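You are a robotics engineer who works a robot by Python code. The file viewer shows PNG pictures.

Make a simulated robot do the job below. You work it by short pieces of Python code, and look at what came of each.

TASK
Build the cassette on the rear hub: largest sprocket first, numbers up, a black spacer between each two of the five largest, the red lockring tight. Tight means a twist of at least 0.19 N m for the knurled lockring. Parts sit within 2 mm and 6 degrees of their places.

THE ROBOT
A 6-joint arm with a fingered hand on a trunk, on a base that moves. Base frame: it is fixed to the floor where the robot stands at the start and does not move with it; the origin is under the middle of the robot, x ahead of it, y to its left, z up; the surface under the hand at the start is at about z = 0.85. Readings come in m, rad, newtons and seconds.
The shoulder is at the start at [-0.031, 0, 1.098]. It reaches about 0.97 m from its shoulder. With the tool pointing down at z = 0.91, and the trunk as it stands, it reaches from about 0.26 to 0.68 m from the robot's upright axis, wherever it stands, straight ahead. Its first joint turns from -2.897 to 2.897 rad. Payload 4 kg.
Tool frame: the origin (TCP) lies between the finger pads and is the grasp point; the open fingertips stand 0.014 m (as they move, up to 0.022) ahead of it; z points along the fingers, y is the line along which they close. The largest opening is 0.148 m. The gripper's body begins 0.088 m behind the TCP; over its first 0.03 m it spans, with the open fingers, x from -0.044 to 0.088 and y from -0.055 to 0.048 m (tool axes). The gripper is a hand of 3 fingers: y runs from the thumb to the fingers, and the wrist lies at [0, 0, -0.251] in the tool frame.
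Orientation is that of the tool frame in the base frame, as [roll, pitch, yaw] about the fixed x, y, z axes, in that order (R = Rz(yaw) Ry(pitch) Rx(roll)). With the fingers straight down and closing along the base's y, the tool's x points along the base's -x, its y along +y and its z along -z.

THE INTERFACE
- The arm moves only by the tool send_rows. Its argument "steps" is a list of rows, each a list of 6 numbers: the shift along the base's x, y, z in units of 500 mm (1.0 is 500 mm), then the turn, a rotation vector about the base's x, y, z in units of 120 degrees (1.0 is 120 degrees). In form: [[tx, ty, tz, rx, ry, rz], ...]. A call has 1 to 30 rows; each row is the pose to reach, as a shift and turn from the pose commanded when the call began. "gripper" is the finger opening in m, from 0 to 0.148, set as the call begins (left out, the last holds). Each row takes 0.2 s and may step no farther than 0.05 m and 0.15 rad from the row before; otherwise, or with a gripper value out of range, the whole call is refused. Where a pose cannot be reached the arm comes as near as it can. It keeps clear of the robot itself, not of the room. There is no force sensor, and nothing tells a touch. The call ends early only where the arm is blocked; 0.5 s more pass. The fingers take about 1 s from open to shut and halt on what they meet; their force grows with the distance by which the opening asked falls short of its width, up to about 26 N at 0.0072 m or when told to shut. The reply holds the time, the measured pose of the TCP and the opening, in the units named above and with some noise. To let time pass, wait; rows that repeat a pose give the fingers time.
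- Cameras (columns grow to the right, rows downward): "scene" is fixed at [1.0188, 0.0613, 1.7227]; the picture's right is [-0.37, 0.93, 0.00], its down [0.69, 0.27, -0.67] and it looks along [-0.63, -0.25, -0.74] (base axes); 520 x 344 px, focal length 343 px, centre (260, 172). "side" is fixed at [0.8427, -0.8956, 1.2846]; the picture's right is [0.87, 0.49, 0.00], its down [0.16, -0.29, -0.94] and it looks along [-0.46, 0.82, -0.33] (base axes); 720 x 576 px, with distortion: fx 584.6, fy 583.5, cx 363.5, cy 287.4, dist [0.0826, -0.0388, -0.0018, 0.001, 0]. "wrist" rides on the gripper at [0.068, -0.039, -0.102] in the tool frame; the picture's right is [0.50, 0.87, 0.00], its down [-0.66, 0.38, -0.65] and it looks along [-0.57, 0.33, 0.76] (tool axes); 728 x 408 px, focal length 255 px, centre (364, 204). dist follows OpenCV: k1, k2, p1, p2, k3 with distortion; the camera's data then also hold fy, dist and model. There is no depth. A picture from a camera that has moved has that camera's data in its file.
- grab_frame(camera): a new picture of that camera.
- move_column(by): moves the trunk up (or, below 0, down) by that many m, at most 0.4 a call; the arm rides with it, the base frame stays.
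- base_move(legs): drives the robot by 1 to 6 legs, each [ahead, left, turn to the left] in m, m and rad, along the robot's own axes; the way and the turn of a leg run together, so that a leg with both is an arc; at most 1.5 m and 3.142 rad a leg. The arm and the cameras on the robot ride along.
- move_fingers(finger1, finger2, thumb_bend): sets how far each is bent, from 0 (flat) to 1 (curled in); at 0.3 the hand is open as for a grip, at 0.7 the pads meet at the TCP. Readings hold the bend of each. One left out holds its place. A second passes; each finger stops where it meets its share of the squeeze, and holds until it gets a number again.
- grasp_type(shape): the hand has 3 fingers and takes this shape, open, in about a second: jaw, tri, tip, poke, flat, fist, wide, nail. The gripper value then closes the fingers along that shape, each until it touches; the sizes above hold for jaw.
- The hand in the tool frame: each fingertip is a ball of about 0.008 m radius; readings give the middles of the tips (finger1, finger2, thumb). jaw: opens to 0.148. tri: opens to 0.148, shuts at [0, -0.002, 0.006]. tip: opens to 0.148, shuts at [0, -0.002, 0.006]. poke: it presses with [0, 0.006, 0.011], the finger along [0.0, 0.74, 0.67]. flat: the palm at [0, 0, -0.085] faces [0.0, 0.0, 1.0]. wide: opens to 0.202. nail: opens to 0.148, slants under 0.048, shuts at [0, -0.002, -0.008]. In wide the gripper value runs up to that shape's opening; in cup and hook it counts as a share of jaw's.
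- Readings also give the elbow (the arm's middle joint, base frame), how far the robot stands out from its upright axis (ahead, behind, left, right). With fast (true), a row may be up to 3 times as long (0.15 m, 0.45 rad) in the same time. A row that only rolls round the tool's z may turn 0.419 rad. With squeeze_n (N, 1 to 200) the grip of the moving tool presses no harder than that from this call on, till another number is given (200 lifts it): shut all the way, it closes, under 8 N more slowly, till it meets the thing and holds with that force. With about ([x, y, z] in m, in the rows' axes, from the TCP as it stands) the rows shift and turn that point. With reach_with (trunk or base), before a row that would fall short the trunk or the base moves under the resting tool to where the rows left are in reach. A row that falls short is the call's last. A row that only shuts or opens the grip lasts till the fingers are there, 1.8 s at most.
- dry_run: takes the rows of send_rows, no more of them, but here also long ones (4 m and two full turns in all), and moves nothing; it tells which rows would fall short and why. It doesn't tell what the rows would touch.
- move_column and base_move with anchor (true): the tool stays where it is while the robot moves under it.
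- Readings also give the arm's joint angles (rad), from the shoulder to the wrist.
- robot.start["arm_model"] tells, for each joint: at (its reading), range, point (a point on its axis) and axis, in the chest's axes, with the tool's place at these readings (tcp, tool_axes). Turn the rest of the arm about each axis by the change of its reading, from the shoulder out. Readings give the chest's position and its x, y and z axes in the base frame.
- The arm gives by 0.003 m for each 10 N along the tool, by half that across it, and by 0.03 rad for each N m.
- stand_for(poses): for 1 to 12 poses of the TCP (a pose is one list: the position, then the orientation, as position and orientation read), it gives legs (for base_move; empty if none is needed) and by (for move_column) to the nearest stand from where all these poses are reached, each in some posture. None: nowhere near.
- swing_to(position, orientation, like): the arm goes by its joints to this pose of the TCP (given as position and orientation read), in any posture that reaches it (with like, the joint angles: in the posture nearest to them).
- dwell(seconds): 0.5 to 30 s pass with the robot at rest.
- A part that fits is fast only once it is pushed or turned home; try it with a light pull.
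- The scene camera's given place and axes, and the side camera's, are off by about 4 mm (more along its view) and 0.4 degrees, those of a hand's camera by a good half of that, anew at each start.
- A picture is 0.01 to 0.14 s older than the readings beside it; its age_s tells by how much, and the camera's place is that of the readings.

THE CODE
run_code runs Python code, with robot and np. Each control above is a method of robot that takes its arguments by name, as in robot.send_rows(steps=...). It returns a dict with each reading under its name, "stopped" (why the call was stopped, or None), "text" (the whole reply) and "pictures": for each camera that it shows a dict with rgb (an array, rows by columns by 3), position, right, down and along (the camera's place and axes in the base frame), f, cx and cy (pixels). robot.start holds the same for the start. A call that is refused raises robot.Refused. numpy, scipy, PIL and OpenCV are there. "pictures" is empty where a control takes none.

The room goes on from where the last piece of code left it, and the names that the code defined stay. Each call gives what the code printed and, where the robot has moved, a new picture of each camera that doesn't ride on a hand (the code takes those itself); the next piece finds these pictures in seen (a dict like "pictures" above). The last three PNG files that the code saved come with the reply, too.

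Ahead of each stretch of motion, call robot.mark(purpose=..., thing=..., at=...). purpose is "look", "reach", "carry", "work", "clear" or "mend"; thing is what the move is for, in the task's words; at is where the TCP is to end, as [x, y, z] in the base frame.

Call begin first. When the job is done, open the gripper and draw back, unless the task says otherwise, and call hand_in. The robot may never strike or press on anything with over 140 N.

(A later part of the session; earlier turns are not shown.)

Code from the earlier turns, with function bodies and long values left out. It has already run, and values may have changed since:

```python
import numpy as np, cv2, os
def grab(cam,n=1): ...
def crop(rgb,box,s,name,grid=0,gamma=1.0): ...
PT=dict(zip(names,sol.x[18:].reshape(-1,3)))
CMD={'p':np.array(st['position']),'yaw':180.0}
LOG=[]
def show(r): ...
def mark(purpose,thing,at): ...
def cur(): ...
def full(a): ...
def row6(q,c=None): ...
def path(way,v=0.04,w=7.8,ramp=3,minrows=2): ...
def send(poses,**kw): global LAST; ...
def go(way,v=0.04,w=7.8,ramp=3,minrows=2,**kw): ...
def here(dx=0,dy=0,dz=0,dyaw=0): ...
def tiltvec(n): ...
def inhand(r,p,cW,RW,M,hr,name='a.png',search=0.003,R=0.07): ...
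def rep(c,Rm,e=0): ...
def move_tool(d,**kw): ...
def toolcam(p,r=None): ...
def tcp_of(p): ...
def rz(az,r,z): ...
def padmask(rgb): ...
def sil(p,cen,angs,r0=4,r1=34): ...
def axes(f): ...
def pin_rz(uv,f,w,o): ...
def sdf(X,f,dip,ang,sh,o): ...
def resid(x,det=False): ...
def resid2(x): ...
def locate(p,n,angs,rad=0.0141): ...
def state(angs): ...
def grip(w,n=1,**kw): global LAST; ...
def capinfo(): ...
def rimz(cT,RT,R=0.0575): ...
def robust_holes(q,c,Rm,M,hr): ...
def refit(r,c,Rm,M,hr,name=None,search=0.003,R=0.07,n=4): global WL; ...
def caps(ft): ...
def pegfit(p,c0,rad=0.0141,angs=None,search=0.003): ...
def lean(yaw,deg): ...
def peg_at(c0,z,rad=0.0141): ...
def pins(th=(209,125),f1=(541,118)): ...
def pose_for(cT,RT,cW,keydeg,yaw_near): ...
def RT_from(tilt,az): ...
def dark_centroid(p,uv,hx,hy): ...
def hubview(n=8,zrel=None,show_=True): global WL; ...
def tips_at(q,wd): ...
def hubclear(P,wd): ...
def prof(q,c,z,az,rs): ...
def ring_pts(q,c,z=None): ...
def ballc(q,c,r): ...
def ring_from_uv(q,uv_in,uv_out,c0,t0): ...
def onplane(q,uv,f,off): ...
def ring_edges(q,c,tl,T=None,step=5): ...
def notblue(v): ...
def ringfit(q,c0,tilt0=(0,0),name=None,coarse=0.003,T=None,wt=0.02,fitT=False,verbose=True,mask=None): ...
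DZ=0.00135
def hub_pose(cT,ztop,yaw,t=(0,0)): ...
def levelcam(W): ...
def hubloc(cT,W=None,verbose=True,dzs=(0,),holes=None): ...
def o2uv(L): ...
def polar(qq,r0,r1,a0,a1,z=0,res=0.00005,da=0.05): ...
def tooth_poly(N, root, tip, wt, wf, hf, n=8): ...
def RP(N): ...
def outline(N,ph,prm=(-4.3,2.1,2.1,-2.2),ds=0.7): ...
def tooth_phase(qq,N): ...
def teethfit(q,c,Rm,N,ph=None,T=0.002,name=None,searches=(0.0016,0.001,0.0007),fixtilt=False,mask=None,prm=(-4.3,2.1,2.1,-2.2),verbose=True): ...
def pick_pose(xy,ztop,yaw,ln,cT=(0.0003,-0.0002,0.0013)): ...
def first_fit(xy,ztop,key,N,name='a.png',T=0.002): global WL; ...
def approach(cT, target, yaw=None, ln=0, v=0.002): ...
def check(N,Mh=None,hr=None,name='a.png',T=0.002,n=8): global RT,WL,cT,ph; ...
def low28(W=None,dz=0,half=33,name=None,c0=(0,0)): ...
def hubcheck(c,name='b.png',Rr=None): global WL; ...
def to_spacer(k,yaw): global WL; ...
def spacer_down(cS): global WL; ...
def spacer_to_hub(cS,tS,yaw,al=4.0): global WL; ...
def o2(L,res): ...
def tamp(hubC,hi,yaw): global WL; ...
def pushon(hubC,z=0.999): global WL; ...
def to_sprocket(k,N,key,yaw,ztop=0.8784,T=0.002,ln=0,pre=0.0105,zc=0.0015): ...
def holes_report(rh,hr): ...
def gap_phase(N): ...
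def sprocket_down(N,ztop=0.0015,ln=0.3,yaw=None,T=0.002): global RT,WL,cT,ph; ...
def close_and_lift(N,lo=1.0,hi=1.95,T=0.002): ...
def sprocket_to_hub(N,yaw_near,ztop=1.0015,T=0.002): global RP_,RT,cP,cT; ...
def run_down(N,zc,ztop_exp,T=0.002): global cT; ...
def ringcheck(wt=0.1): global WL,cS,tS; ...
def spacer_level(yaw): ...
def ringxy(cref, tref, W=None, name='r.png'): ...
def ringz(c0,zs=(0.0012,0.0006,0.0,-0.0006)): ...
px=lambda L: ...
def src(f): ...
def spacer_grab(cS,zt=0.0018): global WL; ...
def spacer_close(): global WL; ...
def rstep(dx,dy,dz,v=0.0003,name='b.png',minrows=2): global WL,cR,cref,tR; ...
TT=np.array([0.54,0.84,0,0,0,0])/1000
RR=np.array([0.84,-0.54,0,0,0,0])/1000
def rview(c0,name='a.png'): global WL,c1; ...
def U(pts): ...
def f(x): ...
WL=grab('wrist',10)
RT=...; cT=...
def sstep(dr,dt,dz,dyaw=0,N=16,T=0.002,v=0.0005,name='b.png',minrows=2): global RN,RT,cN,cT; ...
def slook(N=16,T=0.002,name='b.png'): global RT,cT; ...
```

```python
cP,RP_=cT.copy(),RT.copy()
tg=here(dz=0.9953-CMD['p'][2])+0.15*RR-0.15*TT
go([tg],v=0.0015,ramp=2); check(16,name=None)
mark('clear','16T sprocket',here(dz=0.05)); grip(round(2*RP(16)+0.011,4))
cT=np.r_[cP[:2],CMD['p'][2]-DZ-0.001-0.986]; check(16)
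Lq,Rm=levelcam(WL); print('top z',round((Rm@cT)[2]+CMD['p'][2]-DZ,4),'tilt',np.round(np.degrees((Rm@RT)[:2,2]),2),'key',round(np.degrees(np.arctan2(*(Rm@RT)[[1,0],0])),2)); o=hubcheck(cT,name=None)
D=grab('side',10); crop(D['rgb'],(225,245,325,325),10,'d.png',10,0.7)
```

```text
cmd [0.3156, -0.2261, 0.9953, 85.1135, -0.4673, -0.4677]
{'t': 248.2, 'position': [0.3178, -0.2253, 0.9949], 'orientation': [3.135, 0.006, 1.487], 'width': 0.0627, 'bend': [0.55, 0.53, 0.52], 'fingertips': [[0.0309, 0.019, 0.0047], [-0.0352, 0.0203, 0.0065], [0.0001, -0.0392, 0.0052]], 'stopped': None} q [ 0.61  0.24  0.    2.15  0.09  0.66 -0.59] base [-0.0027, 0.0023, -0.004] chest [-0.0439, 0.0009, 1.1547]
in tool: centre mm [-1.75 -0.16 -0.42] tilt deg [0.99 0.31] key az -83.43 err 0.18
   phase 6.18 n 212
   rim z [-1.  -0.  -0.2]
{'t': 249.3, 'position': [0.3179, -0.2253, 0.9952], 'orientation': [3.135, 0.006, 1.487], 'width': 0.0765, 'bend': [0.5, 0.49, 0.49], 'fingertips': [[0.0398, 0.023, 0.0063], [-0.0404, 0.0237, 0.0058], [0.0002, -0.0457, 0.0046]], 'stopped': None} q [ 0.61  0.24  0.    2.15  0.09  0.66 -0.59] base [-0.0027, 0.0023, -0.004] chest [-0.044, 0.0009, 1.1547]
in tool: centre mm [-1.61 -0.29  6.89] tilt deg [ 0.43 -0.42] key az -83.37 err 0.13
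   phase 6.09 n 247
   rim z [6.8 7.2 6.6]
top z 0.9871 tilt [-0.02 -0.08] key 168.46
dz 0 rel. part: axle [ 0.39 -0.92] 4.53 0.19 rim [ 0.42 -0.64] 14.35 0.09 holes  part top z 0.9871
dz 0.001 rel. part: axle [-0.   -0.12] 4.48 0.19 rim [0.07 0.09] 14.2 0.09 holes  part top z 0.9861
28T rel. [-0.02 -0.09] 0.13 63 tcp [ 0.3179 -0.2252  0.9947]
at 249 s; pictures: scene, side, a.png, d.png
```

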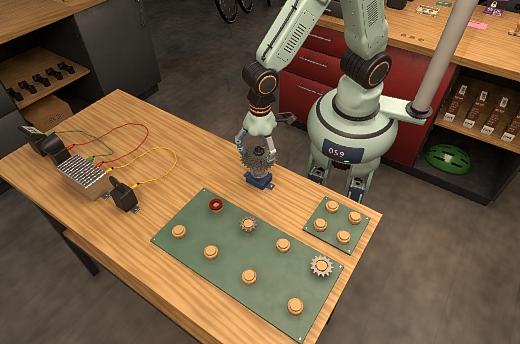

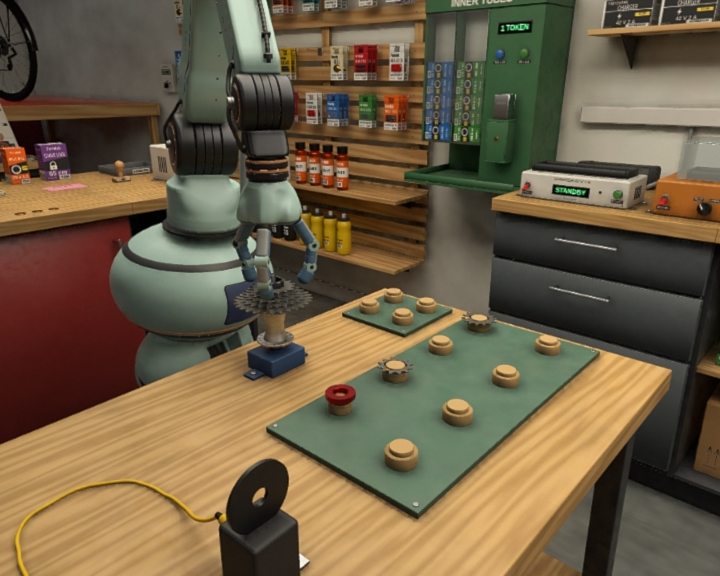

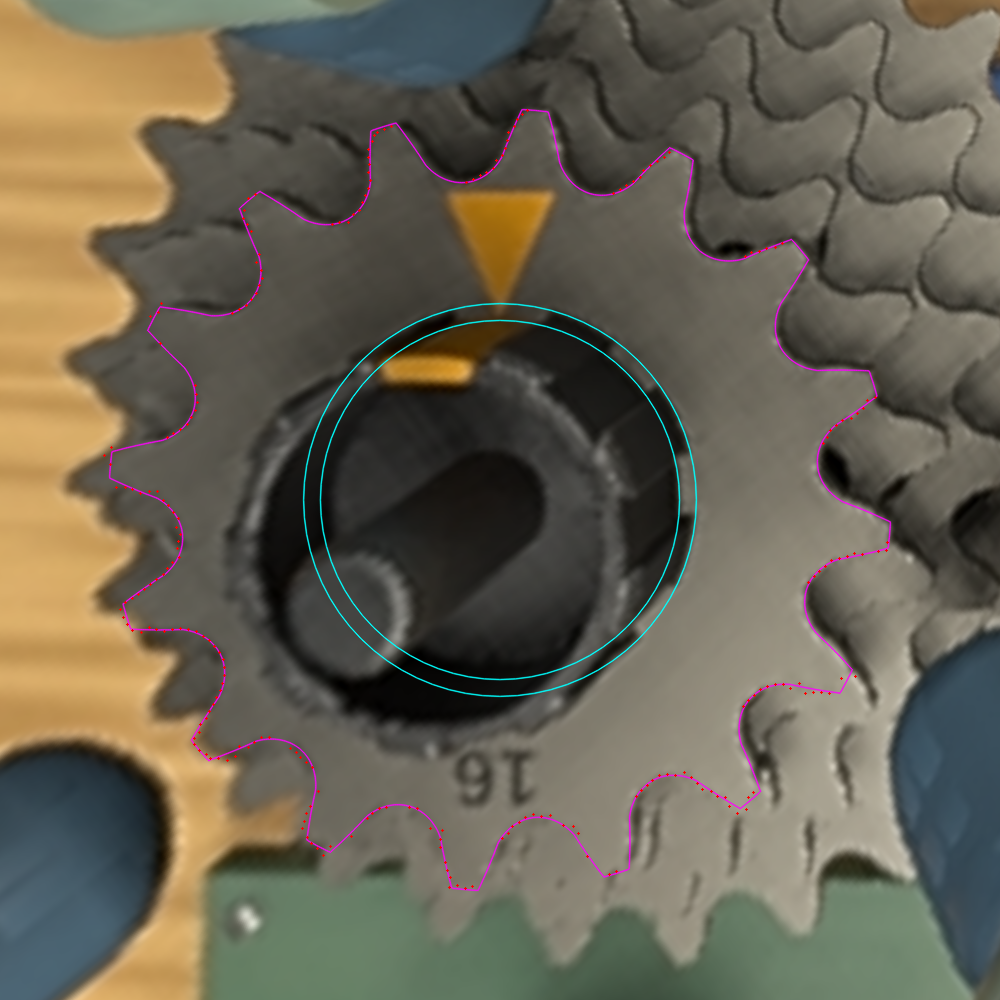

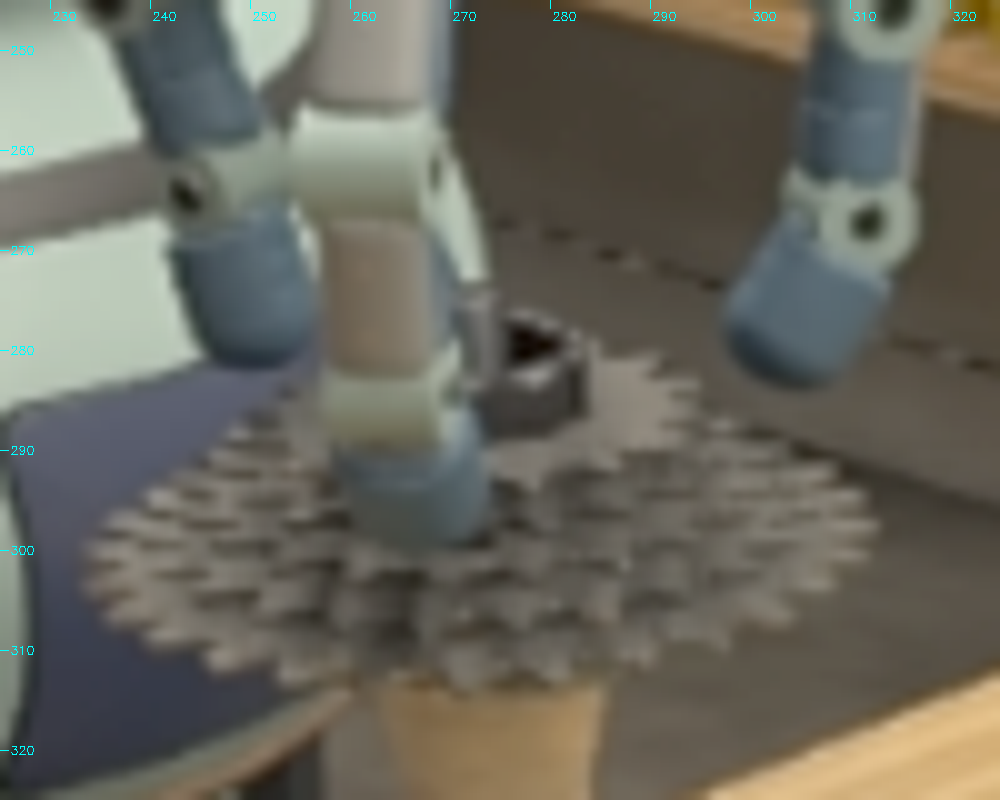

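```python
for c,l in LOG:
    if isinstance(c,dict): c=np.r_[c['p'],c['yaw'],c.get('t',(0,0))]
    if l['t']<95 and c[2]<0.90:
        print(round(l['t'],1),np.round(np.array(c[:3])*1000,1).tolist(),np.round(c[3:],1).tolist(),'z',round(l['position'][2]*1000,1),'w',l['width'],l['shape'],np.round(np.array(l['fingertips'])*1000).astype(int).tolist())
import glob,os
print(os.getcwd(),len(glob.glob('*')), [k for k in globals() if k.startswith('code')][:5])
import linecache; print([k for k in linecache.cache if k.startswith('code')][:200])
```

```text
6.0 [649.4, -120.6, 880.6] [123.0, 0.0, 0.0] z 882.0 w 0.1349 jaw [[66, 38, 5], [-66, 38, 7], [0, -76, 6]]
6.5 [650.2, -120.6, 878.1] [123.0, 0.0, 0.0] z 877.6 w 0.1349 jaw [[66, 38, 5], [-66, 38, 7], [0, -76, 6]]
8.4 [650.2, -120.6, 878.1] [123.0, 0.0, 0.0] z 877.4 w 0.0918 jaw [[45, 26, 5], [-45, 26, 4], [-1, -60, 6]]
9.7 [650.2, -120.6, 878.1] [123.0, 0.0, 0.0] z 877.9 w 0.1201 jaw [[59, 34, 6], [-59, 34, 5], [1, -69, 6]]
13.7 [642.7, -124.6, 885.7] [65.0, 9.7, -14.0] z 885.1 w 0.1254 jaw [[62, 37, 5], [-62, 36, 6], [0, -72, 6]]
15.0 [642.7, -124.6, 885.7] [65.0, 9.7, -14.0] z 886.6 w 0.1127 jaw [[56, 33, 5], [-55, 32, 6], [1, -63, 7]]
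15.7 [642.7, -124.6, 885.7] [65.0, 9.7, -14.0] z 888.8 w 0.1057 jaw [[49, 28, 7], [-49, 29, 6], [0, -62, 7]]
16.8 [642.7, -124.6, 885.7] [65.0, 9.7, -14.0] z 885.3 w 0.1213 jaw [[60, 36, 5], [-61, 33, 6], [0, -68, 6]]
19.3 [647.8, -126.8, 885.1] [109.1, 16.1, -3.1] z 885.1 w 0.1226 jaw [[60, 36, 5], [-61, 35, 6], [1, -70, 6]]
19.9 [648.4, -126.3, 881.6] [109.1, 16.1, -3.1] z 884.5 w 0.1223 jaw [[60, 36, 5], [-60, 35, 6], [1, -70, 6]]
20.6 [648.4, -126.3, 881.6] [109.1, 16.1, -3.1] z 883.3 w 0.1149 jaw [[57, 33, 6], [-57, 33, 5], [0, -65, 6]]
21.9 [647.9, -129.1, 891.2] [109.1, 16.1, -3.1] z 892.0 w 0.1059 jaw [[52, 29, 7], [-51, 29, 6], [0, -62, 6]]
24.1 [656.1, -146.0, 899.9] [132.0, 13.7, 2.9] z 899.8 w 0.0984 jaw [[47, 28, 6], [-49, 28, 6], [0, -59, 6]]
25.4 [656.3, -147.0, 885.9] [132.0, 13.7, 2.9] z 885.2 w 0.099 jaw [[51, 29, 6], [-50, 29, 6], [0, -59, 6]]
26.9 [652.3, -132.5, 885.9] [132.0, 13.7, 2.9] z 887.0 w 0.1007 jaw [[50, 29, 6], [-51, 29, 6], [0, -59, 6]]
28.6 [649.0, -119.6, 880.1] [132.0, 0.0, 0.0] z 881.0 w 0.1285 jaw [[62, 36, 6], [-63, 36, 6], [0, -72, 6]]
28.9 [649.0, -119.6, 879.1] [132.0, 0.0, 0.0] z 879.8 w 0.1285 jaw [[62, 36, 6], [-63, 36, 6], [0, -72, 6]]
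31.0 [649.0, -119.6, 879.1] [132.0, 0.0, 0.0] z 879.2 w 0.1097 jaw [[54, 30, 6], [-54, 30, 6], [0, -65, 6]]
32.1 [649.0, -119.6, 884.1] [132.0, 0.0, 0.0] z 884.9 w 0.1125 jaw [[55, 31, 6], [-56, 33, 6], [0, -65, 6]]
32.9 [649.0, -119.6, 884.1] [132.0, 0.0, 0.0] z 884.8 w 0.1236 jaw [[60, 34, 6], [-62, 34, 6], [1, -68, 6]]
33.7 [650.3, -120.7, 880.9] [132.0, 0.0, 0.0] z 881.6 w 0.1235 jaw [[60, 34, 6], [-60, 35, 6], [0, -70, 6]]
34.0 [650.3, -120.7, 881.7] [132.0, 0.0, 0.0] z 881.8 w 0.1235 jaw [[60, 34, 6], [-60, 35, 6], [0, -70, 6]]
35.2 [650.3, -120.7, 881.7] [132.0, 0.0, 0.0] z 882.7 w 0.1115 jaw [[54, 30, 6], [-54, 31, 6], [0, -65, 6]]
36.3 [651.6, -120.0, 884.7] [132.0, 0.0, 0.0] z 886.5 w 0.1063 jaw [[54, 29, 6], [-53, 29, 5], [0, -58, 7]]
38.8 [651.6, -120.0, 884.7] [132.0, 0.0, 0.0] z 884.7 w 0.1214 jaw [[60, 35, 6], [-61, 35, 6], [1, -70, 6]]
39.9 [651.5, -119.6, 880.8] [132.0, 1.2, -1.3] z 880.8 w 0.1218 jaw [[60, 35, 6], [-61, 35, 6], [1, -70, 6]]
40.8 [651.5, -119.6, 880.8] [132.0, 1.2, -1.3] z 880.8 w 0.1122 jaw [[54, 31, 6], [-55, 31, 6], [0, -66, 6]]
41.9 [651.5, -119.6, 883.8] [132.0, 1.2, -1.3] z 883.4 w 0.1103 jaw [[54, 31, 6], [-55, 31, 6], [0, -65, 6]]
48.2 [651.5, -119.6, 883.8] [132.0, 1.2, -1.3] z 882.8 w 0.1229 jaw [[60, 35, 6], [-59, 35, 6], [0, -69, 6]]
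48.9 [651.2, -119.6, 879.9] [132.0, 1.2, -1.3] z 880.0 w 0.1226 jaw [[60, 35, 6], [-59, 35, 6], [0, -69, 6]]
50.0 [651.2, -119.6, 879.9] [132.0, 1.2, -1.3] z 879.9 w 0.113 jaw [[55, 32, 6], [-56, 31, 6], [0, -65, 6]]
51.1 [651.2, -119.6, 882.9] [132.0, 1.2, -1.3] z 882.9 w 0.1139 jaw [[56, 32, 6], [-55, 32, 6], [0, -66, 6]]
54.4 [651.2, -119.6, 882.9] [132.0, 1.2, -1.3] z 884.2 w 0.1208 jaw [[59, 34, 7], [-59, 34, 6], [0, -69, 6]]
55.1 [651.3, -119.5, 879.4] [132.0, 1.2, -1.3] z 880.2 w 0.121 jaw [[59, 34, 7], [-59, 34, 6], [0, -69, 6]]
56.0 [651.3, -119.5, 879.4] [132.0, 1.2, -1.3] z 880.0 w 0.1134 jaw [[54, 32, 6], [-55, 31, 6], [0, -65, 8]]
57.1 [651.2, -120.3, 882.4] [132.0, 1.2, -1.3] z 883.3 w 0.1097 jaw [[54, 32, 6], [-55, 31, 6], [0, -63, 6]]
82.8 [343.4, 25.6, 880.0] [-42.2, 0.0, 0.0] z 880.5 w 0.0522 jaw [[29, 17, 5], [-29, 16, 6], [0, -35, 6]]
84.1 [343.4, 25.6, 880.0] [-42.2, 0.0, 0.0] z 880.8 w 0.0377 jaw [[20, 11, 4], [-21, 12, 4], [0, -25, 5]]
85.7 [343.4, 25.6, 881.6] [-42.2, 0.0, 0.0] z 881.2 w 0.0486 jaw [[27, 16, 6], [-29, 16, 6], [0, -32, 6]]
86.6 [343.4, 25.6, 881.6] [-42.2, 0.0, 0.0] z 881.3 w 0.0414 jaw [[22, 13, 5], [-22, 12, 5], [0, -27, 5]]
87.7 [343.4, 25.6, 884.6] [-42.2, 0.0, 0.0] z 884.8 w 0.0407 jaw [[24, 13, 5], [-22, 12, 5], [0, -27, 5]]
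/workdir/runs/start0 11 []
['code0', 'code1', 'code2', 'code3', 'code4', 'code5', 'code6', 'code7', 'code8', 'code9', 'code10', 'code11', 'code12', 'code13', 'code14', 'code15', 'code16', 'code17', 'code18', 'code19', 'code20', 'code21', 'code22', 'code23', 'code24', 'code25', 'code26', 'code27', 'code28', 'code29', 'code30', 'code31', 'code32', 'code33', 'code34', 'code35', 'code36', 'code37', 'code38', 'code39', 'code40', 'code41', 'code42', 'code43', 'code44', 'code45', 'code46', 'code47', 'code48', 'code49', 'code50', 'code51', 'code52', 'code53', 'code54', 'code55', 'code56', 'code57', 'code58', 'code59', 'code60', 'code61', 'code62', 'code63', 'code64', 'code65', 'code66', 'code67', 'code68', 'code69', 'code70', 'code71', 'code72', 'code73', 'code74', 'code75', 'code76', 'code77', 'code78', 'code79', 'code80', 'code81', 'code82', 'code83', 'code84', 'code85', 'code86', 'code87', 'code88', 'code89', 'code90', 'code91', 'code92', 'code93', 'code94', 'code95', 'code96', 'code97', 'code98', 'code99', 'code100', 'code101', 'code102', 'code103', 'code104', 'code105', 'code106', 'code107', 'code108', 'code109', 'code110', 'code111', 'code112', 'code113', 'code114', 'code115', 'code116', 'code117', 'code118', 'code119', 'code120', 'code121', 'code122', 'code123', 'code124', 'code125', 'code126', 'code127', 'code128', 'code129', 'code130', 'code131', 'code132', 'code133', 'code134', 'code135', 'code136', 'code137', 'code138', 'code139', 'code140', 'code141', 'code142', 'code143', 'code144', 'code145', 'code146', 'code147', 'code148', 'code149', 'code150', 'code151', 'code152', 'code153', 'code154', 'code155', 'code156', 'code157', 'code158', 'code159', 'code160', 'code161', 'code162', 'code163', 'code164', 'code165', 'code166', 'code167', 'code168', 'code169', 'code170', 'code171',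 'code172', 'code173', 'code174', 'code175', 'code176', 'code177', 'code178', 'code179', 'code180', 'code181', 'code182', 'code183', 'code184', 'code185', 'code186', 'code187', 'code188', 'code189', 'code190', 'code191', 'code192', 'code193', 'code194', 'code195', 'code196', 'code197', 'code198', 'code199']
at 249 s; pictures: none, as the robot has not moved
```

```python
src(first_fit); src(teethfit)
def to_sprocket2(k,N,key,yaw,ztop,pre=0.0105):
    tg=pick_pose(PT[k],ztop,yaw,0,(0.0003,-0.0002,0.0015)); mark('reach','%dT sprocket'%N,tg)
    hv=tg+[0,0,0.005,0,0,0]; c0=cur(); mid=0.55*c0+0.45*hv
    way=[(c0[0],c0[1],1.06,c0[3],0,0),(mid[0],mid[1],1.04,mid[3],0,0),(hv[0],hv[1],0.97,*hv[3:]),hv]
    P=path(way); txt=robot.dry_run(steps=[row6(q) for q in P[:30]])['text'].split('\n')[0]; print(len(P),txt,hubclear(np.r_[[cur()],P],0.06))
    if 'every row is in reach' not in txt: return None
    send(P[:3]); r=send(P[3:],gripper=round(2*RP(N)+pre,4),squeeze_n=10); show(r)
    return first_fit(PT[k],ztop,key,N)
print(tips_at(cur(),0.0765),tips_at(cur(),0.0676))
```

```text
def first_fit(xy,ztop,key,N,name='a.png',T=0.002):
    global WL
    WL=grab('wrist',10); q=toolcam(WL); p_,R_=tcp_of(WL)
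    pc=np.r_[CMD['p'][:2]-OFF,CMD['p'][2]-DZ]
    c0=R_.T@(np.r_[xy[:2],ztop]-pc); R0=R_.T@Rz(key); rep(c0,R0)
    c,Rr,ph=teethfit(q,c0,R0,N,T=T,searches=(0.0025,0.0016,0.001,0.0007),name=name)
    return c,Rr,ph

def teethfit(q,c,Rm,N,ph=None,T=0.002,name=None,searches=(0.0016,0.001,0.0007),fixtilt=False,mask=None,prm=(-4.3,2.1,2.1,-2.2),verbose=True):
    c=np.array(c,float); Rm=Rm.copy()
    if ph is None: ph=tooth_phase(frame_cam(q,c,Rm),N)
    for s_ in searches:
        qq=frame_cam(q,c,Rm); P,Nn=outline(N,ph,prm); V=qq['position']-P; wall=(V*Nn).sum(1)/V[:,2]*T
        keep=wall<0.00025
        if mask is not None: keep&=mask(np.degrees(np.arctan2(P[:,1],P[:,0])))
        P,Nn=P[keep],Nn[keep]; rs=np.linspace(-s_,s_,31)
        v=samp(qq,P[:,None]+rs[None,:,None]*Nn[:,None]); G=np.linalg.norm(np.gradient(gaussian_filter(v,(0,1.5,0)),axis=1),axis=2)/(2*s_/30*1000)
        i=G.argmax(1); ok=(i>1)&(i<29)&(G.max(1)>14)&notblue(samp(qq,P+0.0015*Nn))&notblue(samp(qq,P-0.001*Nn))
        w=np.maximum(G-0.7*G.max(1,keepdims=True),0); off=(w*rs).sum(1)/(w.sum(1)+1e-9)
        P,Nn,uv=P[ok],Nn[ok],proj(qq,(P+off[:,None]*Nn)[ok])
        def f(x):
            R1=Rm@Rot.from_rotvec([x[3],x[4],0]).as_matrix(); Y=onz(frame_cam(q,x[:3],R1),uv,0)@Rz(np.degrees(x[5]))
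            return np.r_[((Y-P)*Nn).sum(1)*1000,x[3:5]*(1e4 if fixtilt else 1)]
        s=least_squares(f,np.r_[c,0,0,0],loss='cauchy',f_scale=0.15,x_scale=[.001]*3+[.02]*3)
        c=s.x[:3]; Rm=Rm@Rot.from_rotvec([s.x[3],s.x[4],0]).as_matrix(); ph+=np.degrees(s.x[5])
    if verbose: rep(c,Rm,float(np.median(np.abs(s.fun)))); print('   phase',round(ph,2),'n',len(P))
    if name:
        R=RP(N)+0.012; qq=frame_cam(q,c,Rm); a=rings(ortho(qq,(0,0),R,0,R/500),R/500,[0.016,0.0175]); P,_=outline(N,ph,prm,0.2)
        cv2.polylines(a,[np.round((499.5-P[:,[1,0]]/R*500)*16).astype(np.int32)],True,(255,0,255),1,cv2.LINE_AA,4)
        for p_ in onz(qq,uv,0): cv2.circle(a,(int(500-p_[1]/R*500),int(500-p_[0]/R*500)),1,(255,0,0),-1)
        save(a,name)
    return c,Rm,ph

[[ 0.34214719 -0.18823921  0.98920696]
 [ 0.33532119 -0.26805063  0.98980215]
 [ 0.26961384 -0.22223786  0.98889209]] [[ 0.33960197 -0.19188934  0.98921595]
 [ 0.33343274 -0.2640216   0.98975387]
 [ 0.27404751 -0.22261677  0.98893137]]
at 249 s; pictures: none, as the robot has not moved
```

```python
def to_sprocket2(k,N,key,yaw,ztop,**kw):
    tg=pick_pose(PT[k],ztop,yaw,0,(0.0003,-0.0002,0.0015)); mark('reach','%dT sprocket'%N,tg)
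    hv=tg+[0,0,0.005,0,0,0]; c0=cur(); mid=0.55*c0+0.45*hv
    way=[(c0[0],c0[1],1.06,c0[3],0,0),(mid[0],mid[1],1.04,mid[3],0,0),(hv[0],hv[1],0.97,*hv[3:]),hv]
    P=path(way); txt=robot.dry_run(steps=[row6(q) for q in P[:30]])['text'].split('\n')[0]; print(len(P),txt,hubclear(np.r_[[cur()],P],0.07))
    if 'every row is in reach' not in txt: return None
    go(way,**kw)
    return first_fit(PT[k],ztop,key,N)
out=to_sprocket2('p14',14,206,206+gap_phase(14)-90,0.8812)
if out: cT,RT,ph=out
D=grab('side',10); crop(D['rgb'],(430,280,530,350),10,'d.png',10,0.7)
```

```text
15 every row is in reach 15.4
cmd [0.5538, 0.0481, 0.889, 123.8571, 0.0, 0.0]
{'t': 252.7, 'position': [0.556, 0.0479, 0.8897], 'orientation': [-3.139, 0.003, 2.158], 'width': 0.076, 'bend': [0.5, 0.5, 0.49], 'fingertips': [[0.0398, 0.023, 0.0063], [-0.0391, 0.0229, 0.0058], [0.0002, -0.0457, 0.0046]], 'stopped': None} q [-0.09  0.76  0.    1.53 -0.02  0.75 -0.49] base [-0.0027, 0.0023, -0.004] chest [-0.0438, 0.0009, 1.1547]
in tool: centre mm [ 0.33 -0.19  6.5 ] tilt deg [0.23 0.08] key az -82.32 err 0
in tool: centre mm [ 1.46 -0.12  6.15] tilt deg [0.57 0.25] key az -82.32 err 0.1
   phase 9.95 n 244
at 253 s; pictures: scene, side, a.png, d.png
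```

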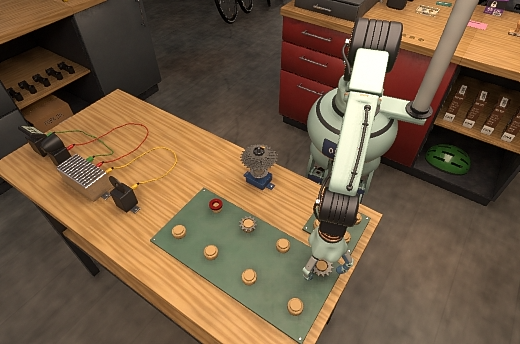

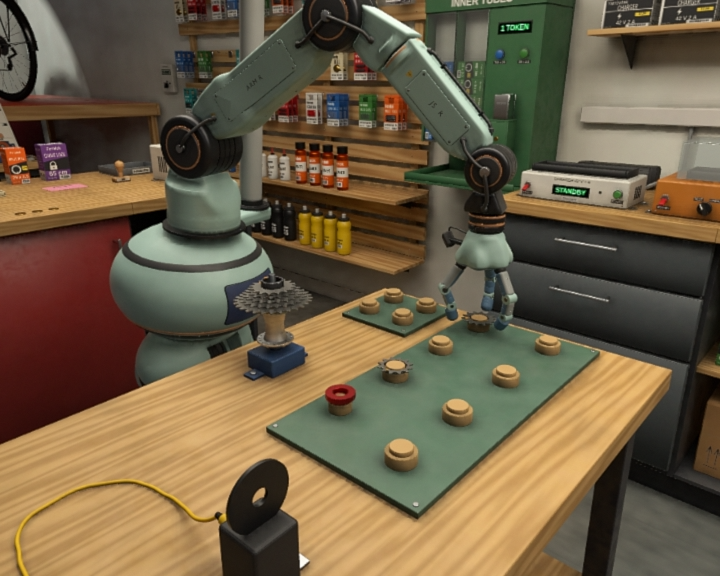

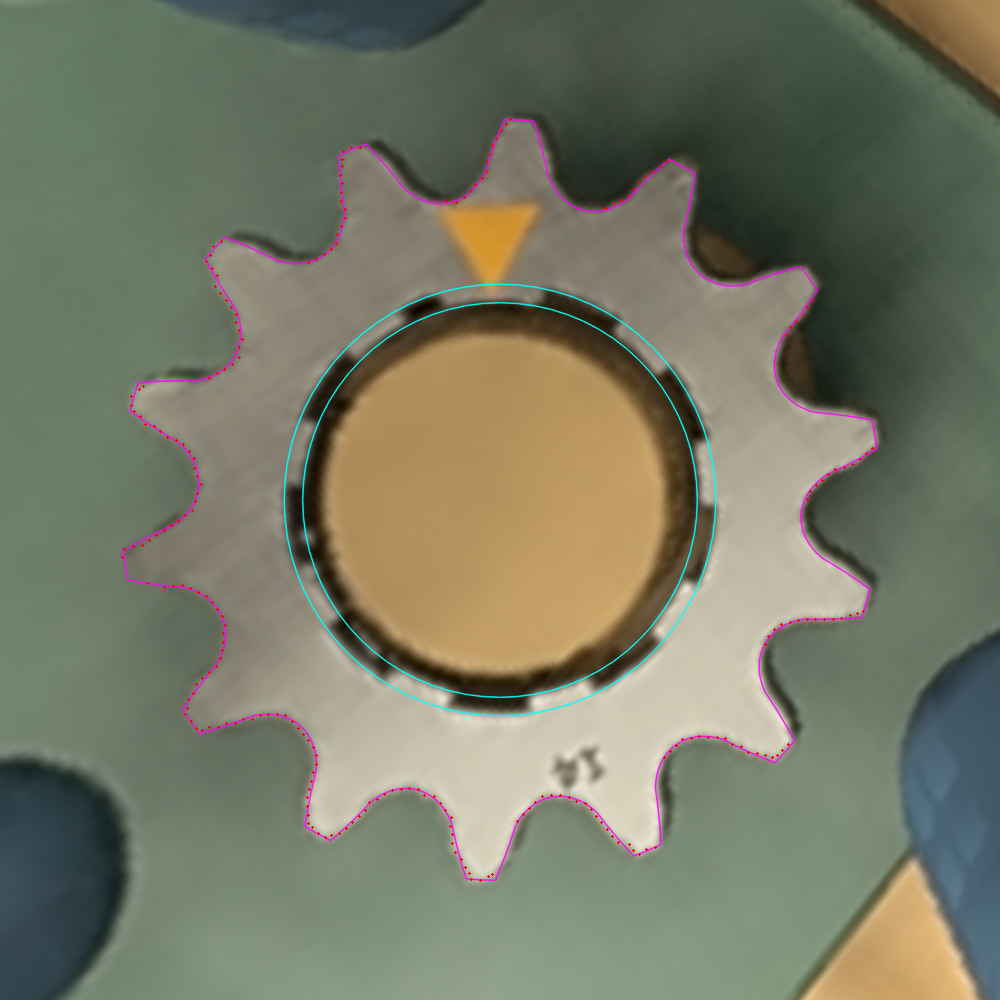

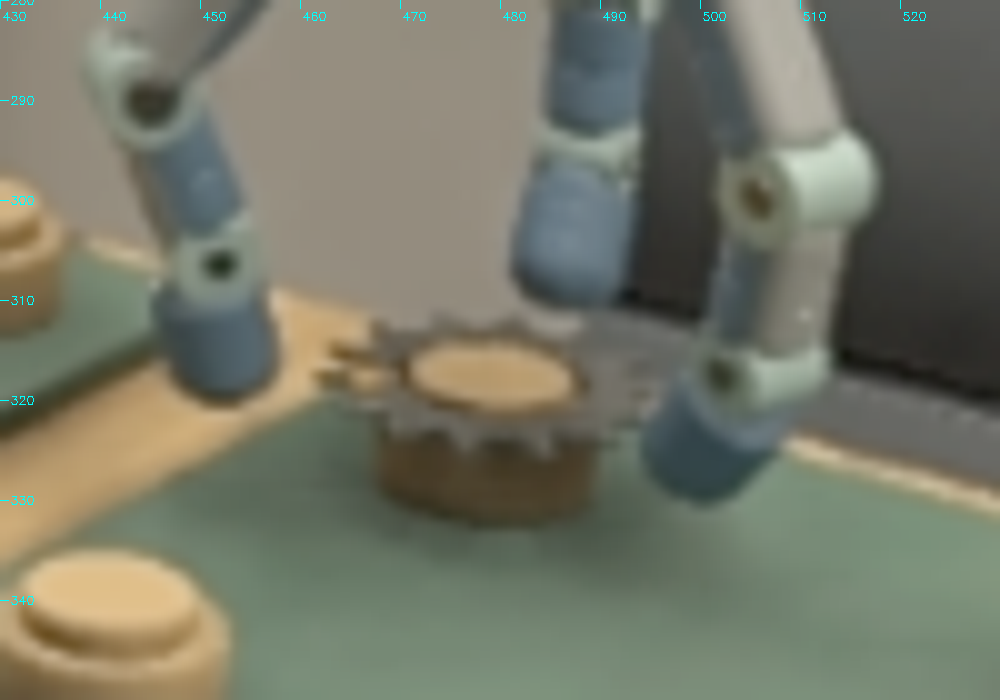

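```python
sprocket_down(14,ztop=0.0012)
print(close_and_lift(14,lo=0.6,hi=1.8))
```

```text
key -151.73 yaw 126.13
cmd [0.5532, 0.0492, 0.8841, 126.1251, 0.1769, -0.2423]
{'t': 253.8, 'position': [0.5546, 0.0479, 0.8843], 'orientation': [3.135, 0.0, 2.205], 'width': 0.076, 'bend': [0.5, 0.5, 0.49], 'fingertips': [[0.0398, 0.023, 0.0063], [-0.0391, 0.0229, 0.0058], [0.0002, -0.0457, 0.0046]], 'stopped': None} q [-0.08  0.77  0.    1.54 -0.01  0.73 -0.55] base [-0.0027, 0.0023, -0.004] chest [-0.0441, 0.0008, 1.1547]
in tool: centre mm [ 0.25 -0.1   1.37] tilt deg [ 0.22 -0.44] key az -82.14 err 0.1
   phase 7.34 n 244
   rim z [1.4 1.6 1.2]
{'t': 254.9, 'position': [0.5548, 0.048, 0.8839], 'orientation': [3.137, -0.001, 2.204], 'width': 0.0573, 'bend': [0.55, 0.55, 0.55], 'fingertips': [[0.0314, 0.0177, 0.0058], [-0.0309, 0.0181, 0.0043], [-0.0008, -0.0353, 0.0056]], 'stopped': None} q [-0.08  0.77  0.    1.53 -0.01  0.74 -0.54] base [-0.0027, 0.0023, -0.004] chest [-0.0439, 0.0009, 1.1547]
in tool: centre mm [0.77 0.46 0.6 ] tilt deg [0.08 0.38] key az -81.63 err 0.1
   phase 7.56 n 215
   rim z [0.5 0.5 0.8]
slipped [0.5 0.5 0.8]
False
at 255 s; pictures: scene, side, a.png
```

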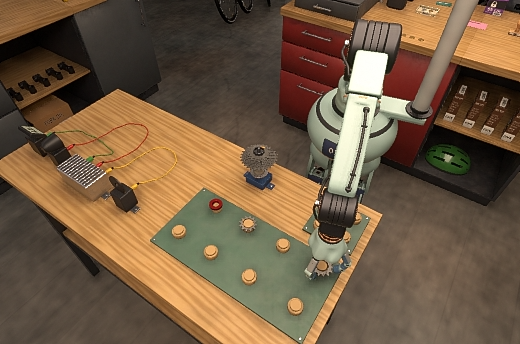

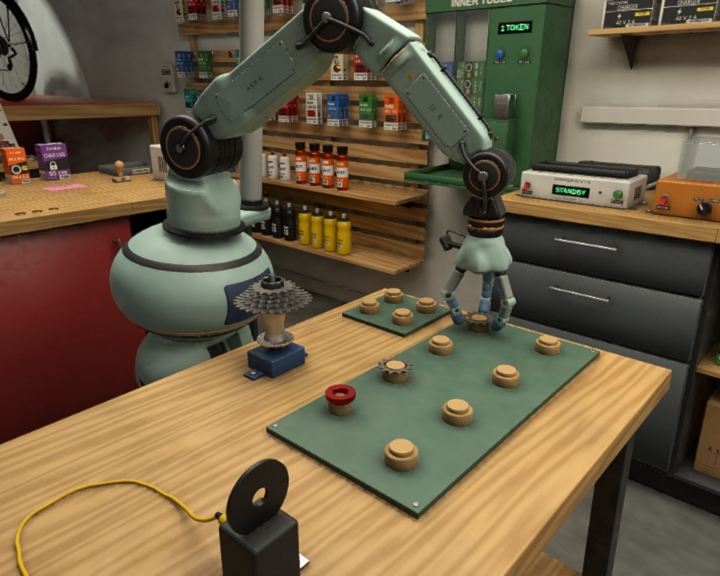

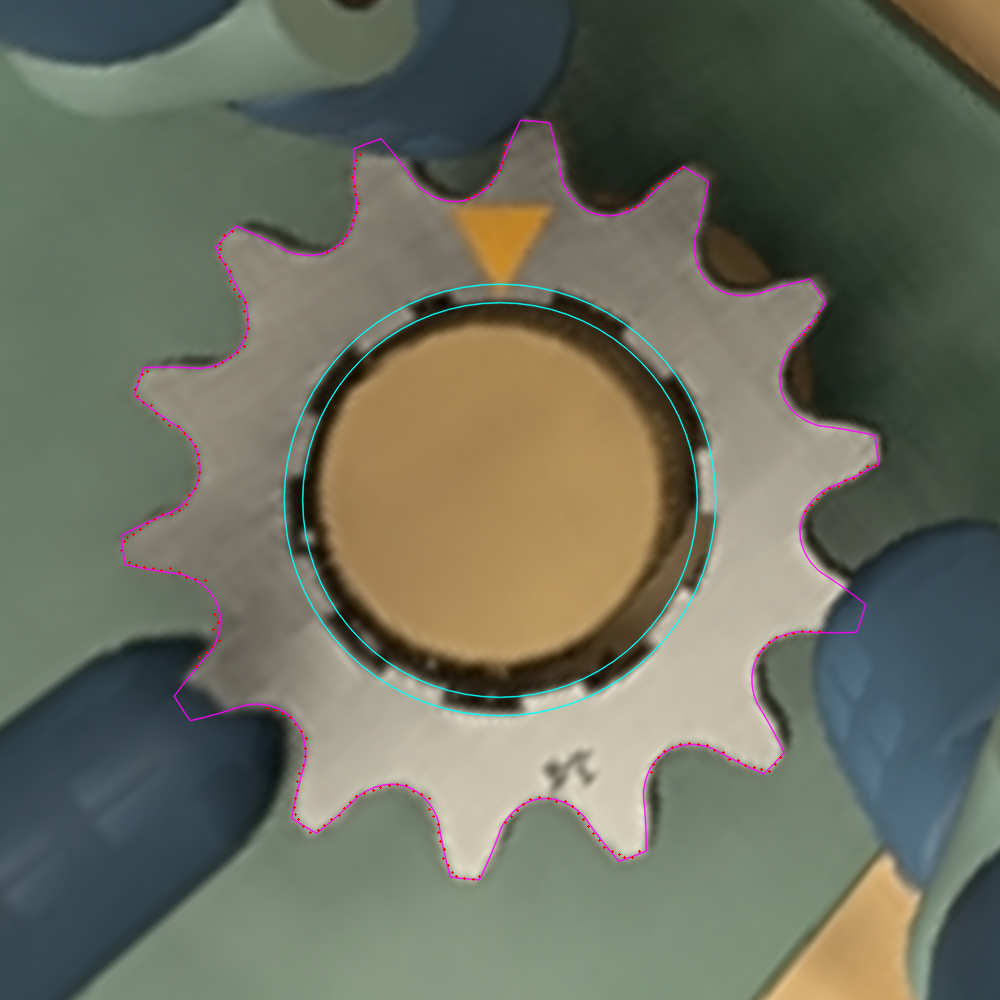

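```python
mark('carry','14T sprocket',[0.3153,-0.2279,0.999])
go([here(dz=0.003)],v=0.001,minrows=4,squeeze_n=200); check(14)
```

```text
cmd [0.5532, 0.0492, 0.8871, 126.1251, 0.1769, -0.2423]
{'t': 256.2, 'position': [0.5549, 0.0482, 0.8871], 'orientation': [3.137, -0.001, 2.204], 'width': 0.056, 'bend': [0.56, 0.56, 0.55], 'fingertips': [[0.0292, 0.0185, 0.0048], [-0.0309, 0.0175, 0.005], [0.0, -0.0342, 0.0046]], 'stopped': None} q [-0.08  0.76  0.    1.53 -0.01  0.74 -0.54] base [-0.0027, 0.0023, -0.004] chest [-0.044, 0.0009, 1.1547]
in tool: centre mm [0.67 1.02 0.05] tilt deg [0.1  0.06] key az -81.33 err 0.12
   phase 7.32 n 200
   rim z [-0.   0.1  0.1]
at 256 s; pictures: scene, side, a.png
```

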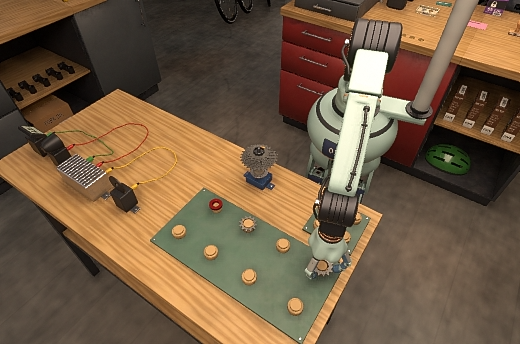

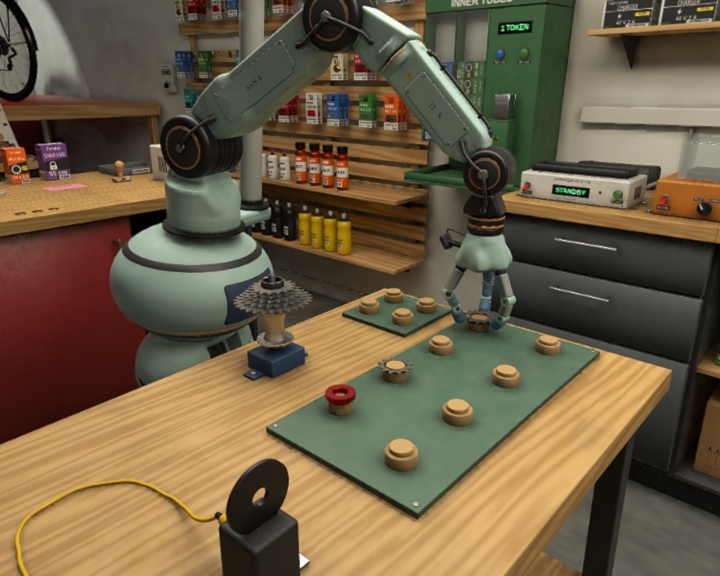

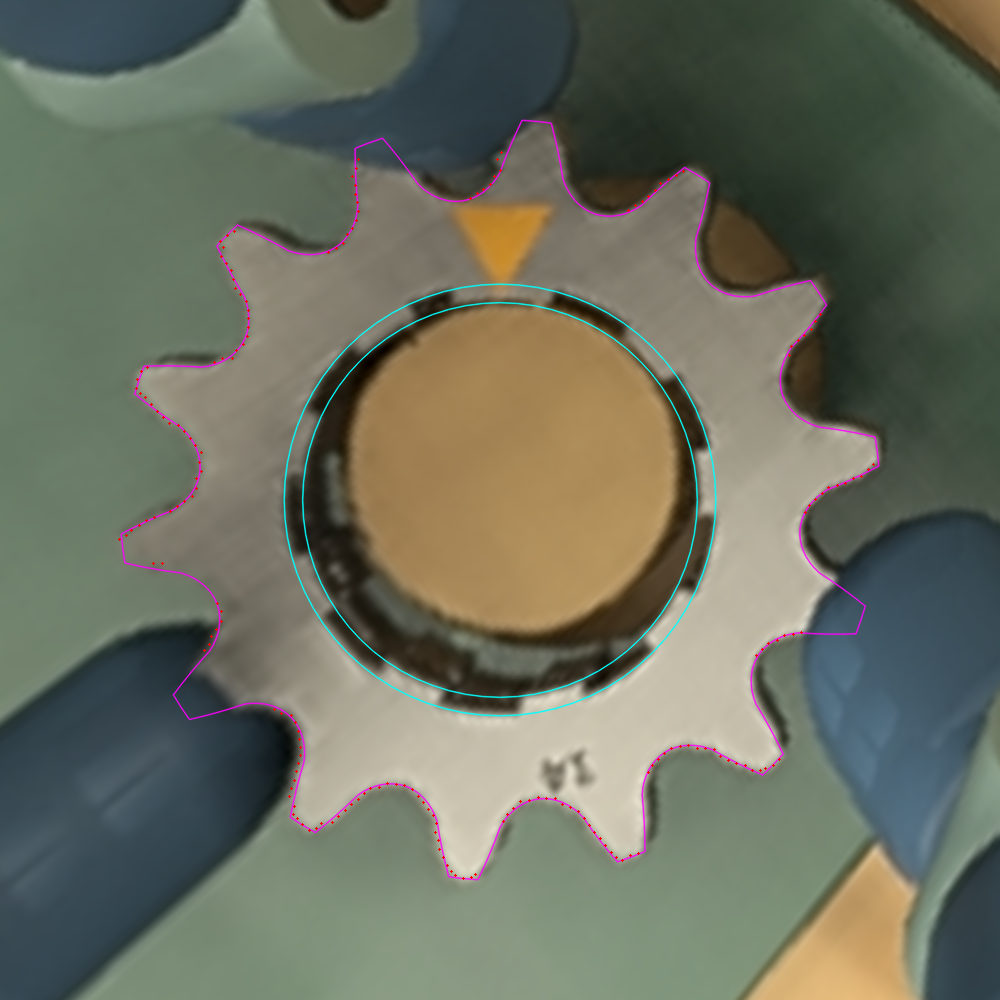

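```python
HO=np.array([0.3148,-0.2276]); o=sprocket_to_hub(14,86,ztop=1.0045)
check(14,name=None,n=12); cP,RP_=cT.copy(),RT.copy(); o=slook(14)
```

```text
[ 0.3143 -0.2279  1.0059 87.5003 -0.1017  0.0652]
18 every row is in reach
cmd [0.3143, -0.2279, 1.0059, 87.5003, -0.1017, 0.0652]
{'t': 260.3, 'position': [0.3151, -0.2284, 1.0055], 'orientation': [-3.137, 0.001, 1.523], 'width': 0.056, 'bend': [0.56, 0.56, 0.55], 'fingertips': [[0.0292, 0.0185, 0.0048], [-0.0309, 0.0175, 0.005], [0.0, -0.0342, 0.0046]], 'stopped': None} q [ 0.62  0.23  0.    2.13  0.09  0.7  -0.64] base [-0.0027, 0.0023, -0.004] chest [-0.044, 0.0009, 1.1547]
in tool: centre mm [ 1.1   0.75 -0.65] tilt deg [0.3  0.13] key az -80.8 err 0.16
   phase 7.8 n 189
   rim z [-0.8 -0.6 -0.6]
key 168.04 tilt [ 0.21 -0.01]
dz 0 rel. part: axle [ 1.29 -1.62] 4.54 0.1 rim [ 1.15 -1.45] 14.22 0.09 holes  part top z 1.0045
dz 0.001 rel. part: axle [ 0.9  -0.94] 4.5 0.1 rim [ 0.8  -0.83] 14.09 0.08 holes  part top z 1.0035
28T rel. [ 0.79 -0.62] 0.11 72 tcp [ 0.3153 -0.2282  1.0047]
in tool: centre mm [ 1.08  0.76 -0.63] tilt deg [0.3 0.1] key az -80.8 err 0.15
   phase 7.78 n 190
   rim z [-0.8 -0.5 -0.6]
in tool: centre mm [ 1.08  0.75 -0.63] tilt deg [0.27 0.15] key az -80.72 err 0.15
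   phase 7.85 n 188
   rim z [-0.8 -0.6 -0.6]
key 167.95 tilt [ 0.12 -0.17]
dz 0 rel. part: axle [ 1.53 -2.05] 4.54 0.1 rim [ 1.4  -1.88] 14.23 0.09 holes  part top z 1.0052
dz 0.001 rel. part: axle [ 1.15 -1.37] 4.5 0.1 rim [ 1.05 -1.25] 14.1 0.09 holes  part top z 1.0042
28T rel. [ 1.04 -1.05] 0.11 72 tcp [ 0.3153 -0.2282  1.0047]
to move: r 1.38 t -0.42
at 260 s; pictures: scene, side, a.png, b.png
```

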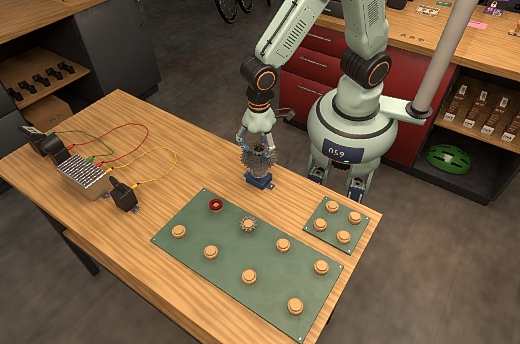

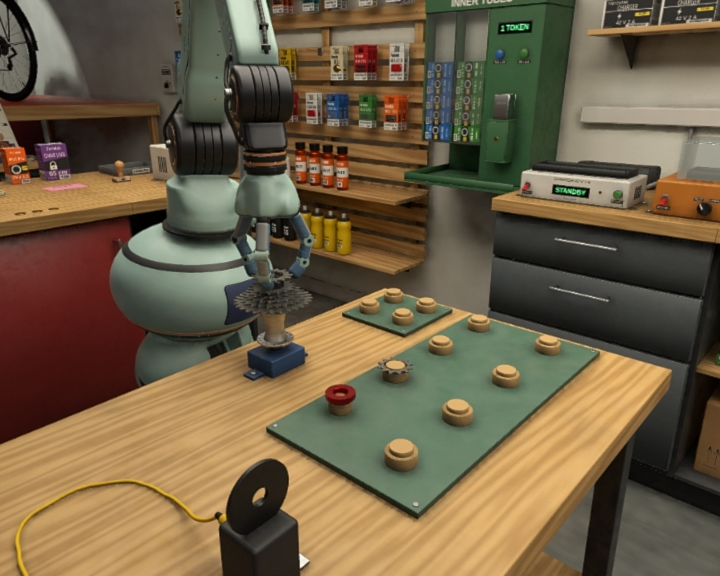

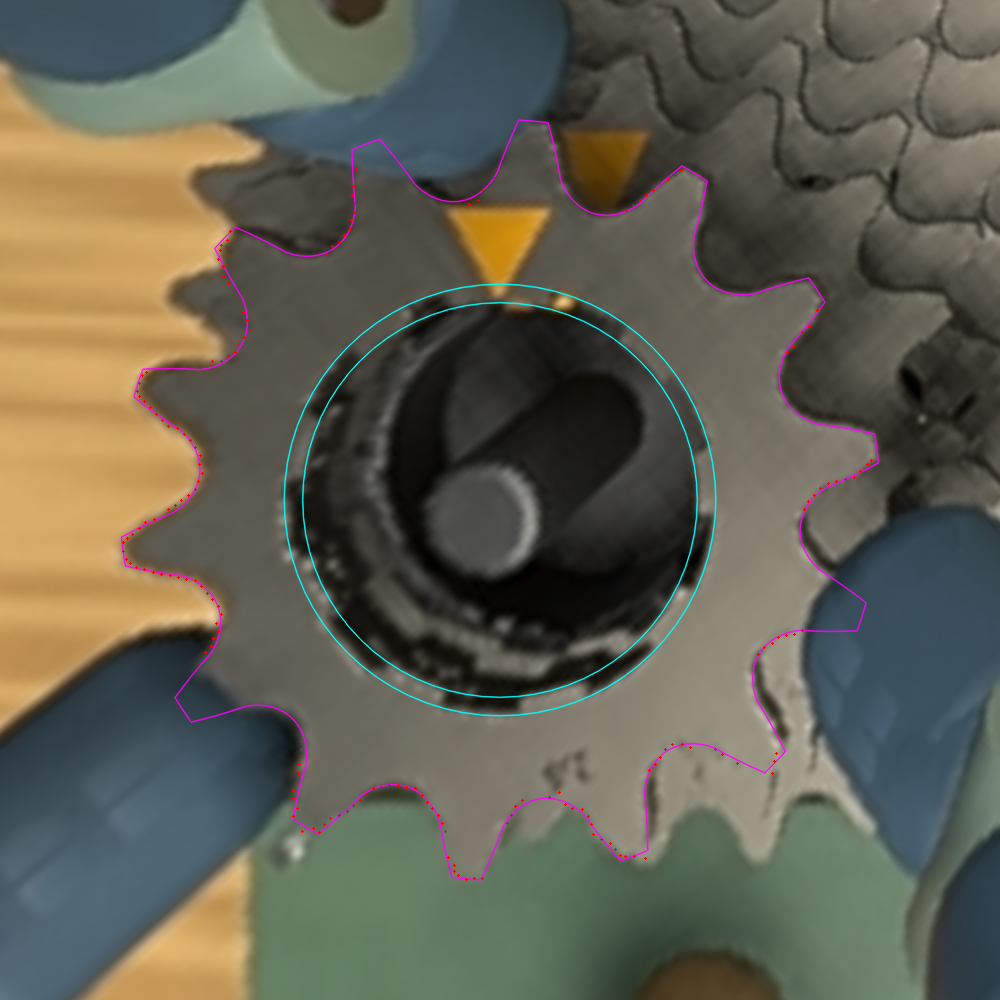

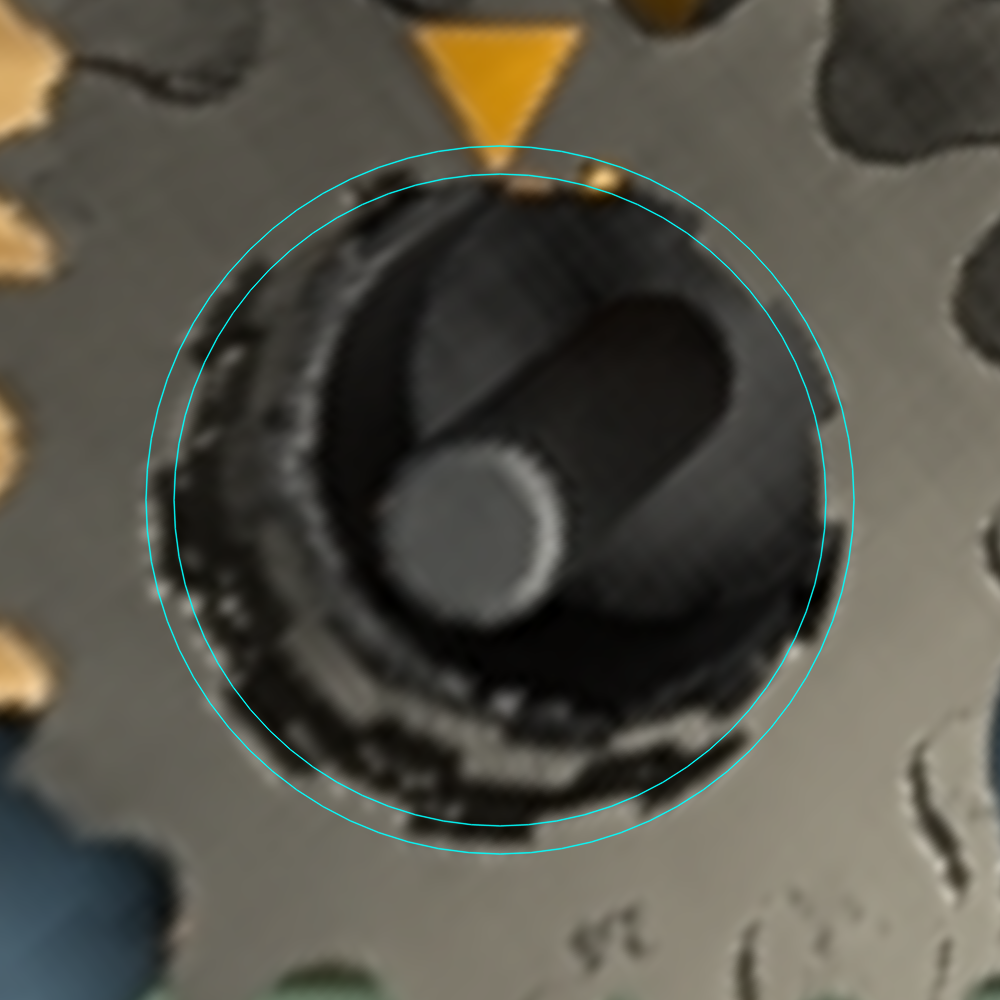

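```python
cF=np.array([0.78,0.94,-0.15])/1000
def slook(N=16,T=0.002,name='b.png'):
    global cT,RT
    cT,RT=cP.copy(),RP_.copy(); check(N,name=None,T=T,n=10); Lq,Rm=levelcam(WL)
    print('key',round(np.degrees(np.arctan2(*(Rm@RT)[[1,0],0])),2),'tilt',np.round(np.degrees((Rm@RT)[:2,2]),2))
    q=toolcam(WL)['position']; cc=q+(cT-q)*(cF[2]-q[2])/(cT[2]-q[2]); print('at fixed depth',np.round(cc*1000,2))
    o,rel=hubcheck(cc,Rr=RT,name=name); e=rel[:2]*1000-[0.1,0.0]; print('to move: r %.2f t %.2f'%(e@RR[:2]*1000,e@TT[:2]*1000)); return o,rel
o=sstep(0.45,-0.1,-1.5,0.3,N=14)
```

```text
cmd [0.3146, -0.2283, 1.0044, 87.8003, -0.1017, 0.0652]
{'t': 261.5, 'position': [0.3176, -0.2283, 1.0043], 'orientation': [-3.139, 0.002, 1.532], 'width': 0.056, 'bend': [0.56, 0.56, 0.55], 'fingertips': [[0.0292, 0.0185, 0.0048], [-0.0309, 0.0175, 0.005], [0.0, -0.0342, 0.0046]], 'stopped': None} q [ 0.62  0.24  0.    2.13  0.09  0.7  -0.64] base [-0.0027, 0.0023, -0.004] chest [-0.0439, 0.0009, 1.1547]
in tool: centre mm [ 0.94  0.88 -0.37] tilt deg [0.11 0.19] key az -80.72 err 0.14
   phase 7.91 n 190
   rim z [-0.5 -0.4 -0.3]
key 168.69 tilt [ 0.08 -0.  ]
at fixed depth [ 0.8   0.96 -0.15]
dz 0 rel. part: axle [ 0.41 -1.07] 4.51 0.07 rim [ 0.31 -0.87] 14.29 0.12 holes  part top z 1.0032
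dz 0.001 rel. part: axle [ 0.03 -0.38] 4.47 0.07 rim [-0.04 -0.25] 14.16 0.12 holes  part top z 1.0022
28T rel. [-0.28 -0.14] 0.12 76 tcp [ 0.315  -0.2279  1.0037]
to move: r -0.24 t -0.32
at 262 s; pictures: scene, side, b.png
```

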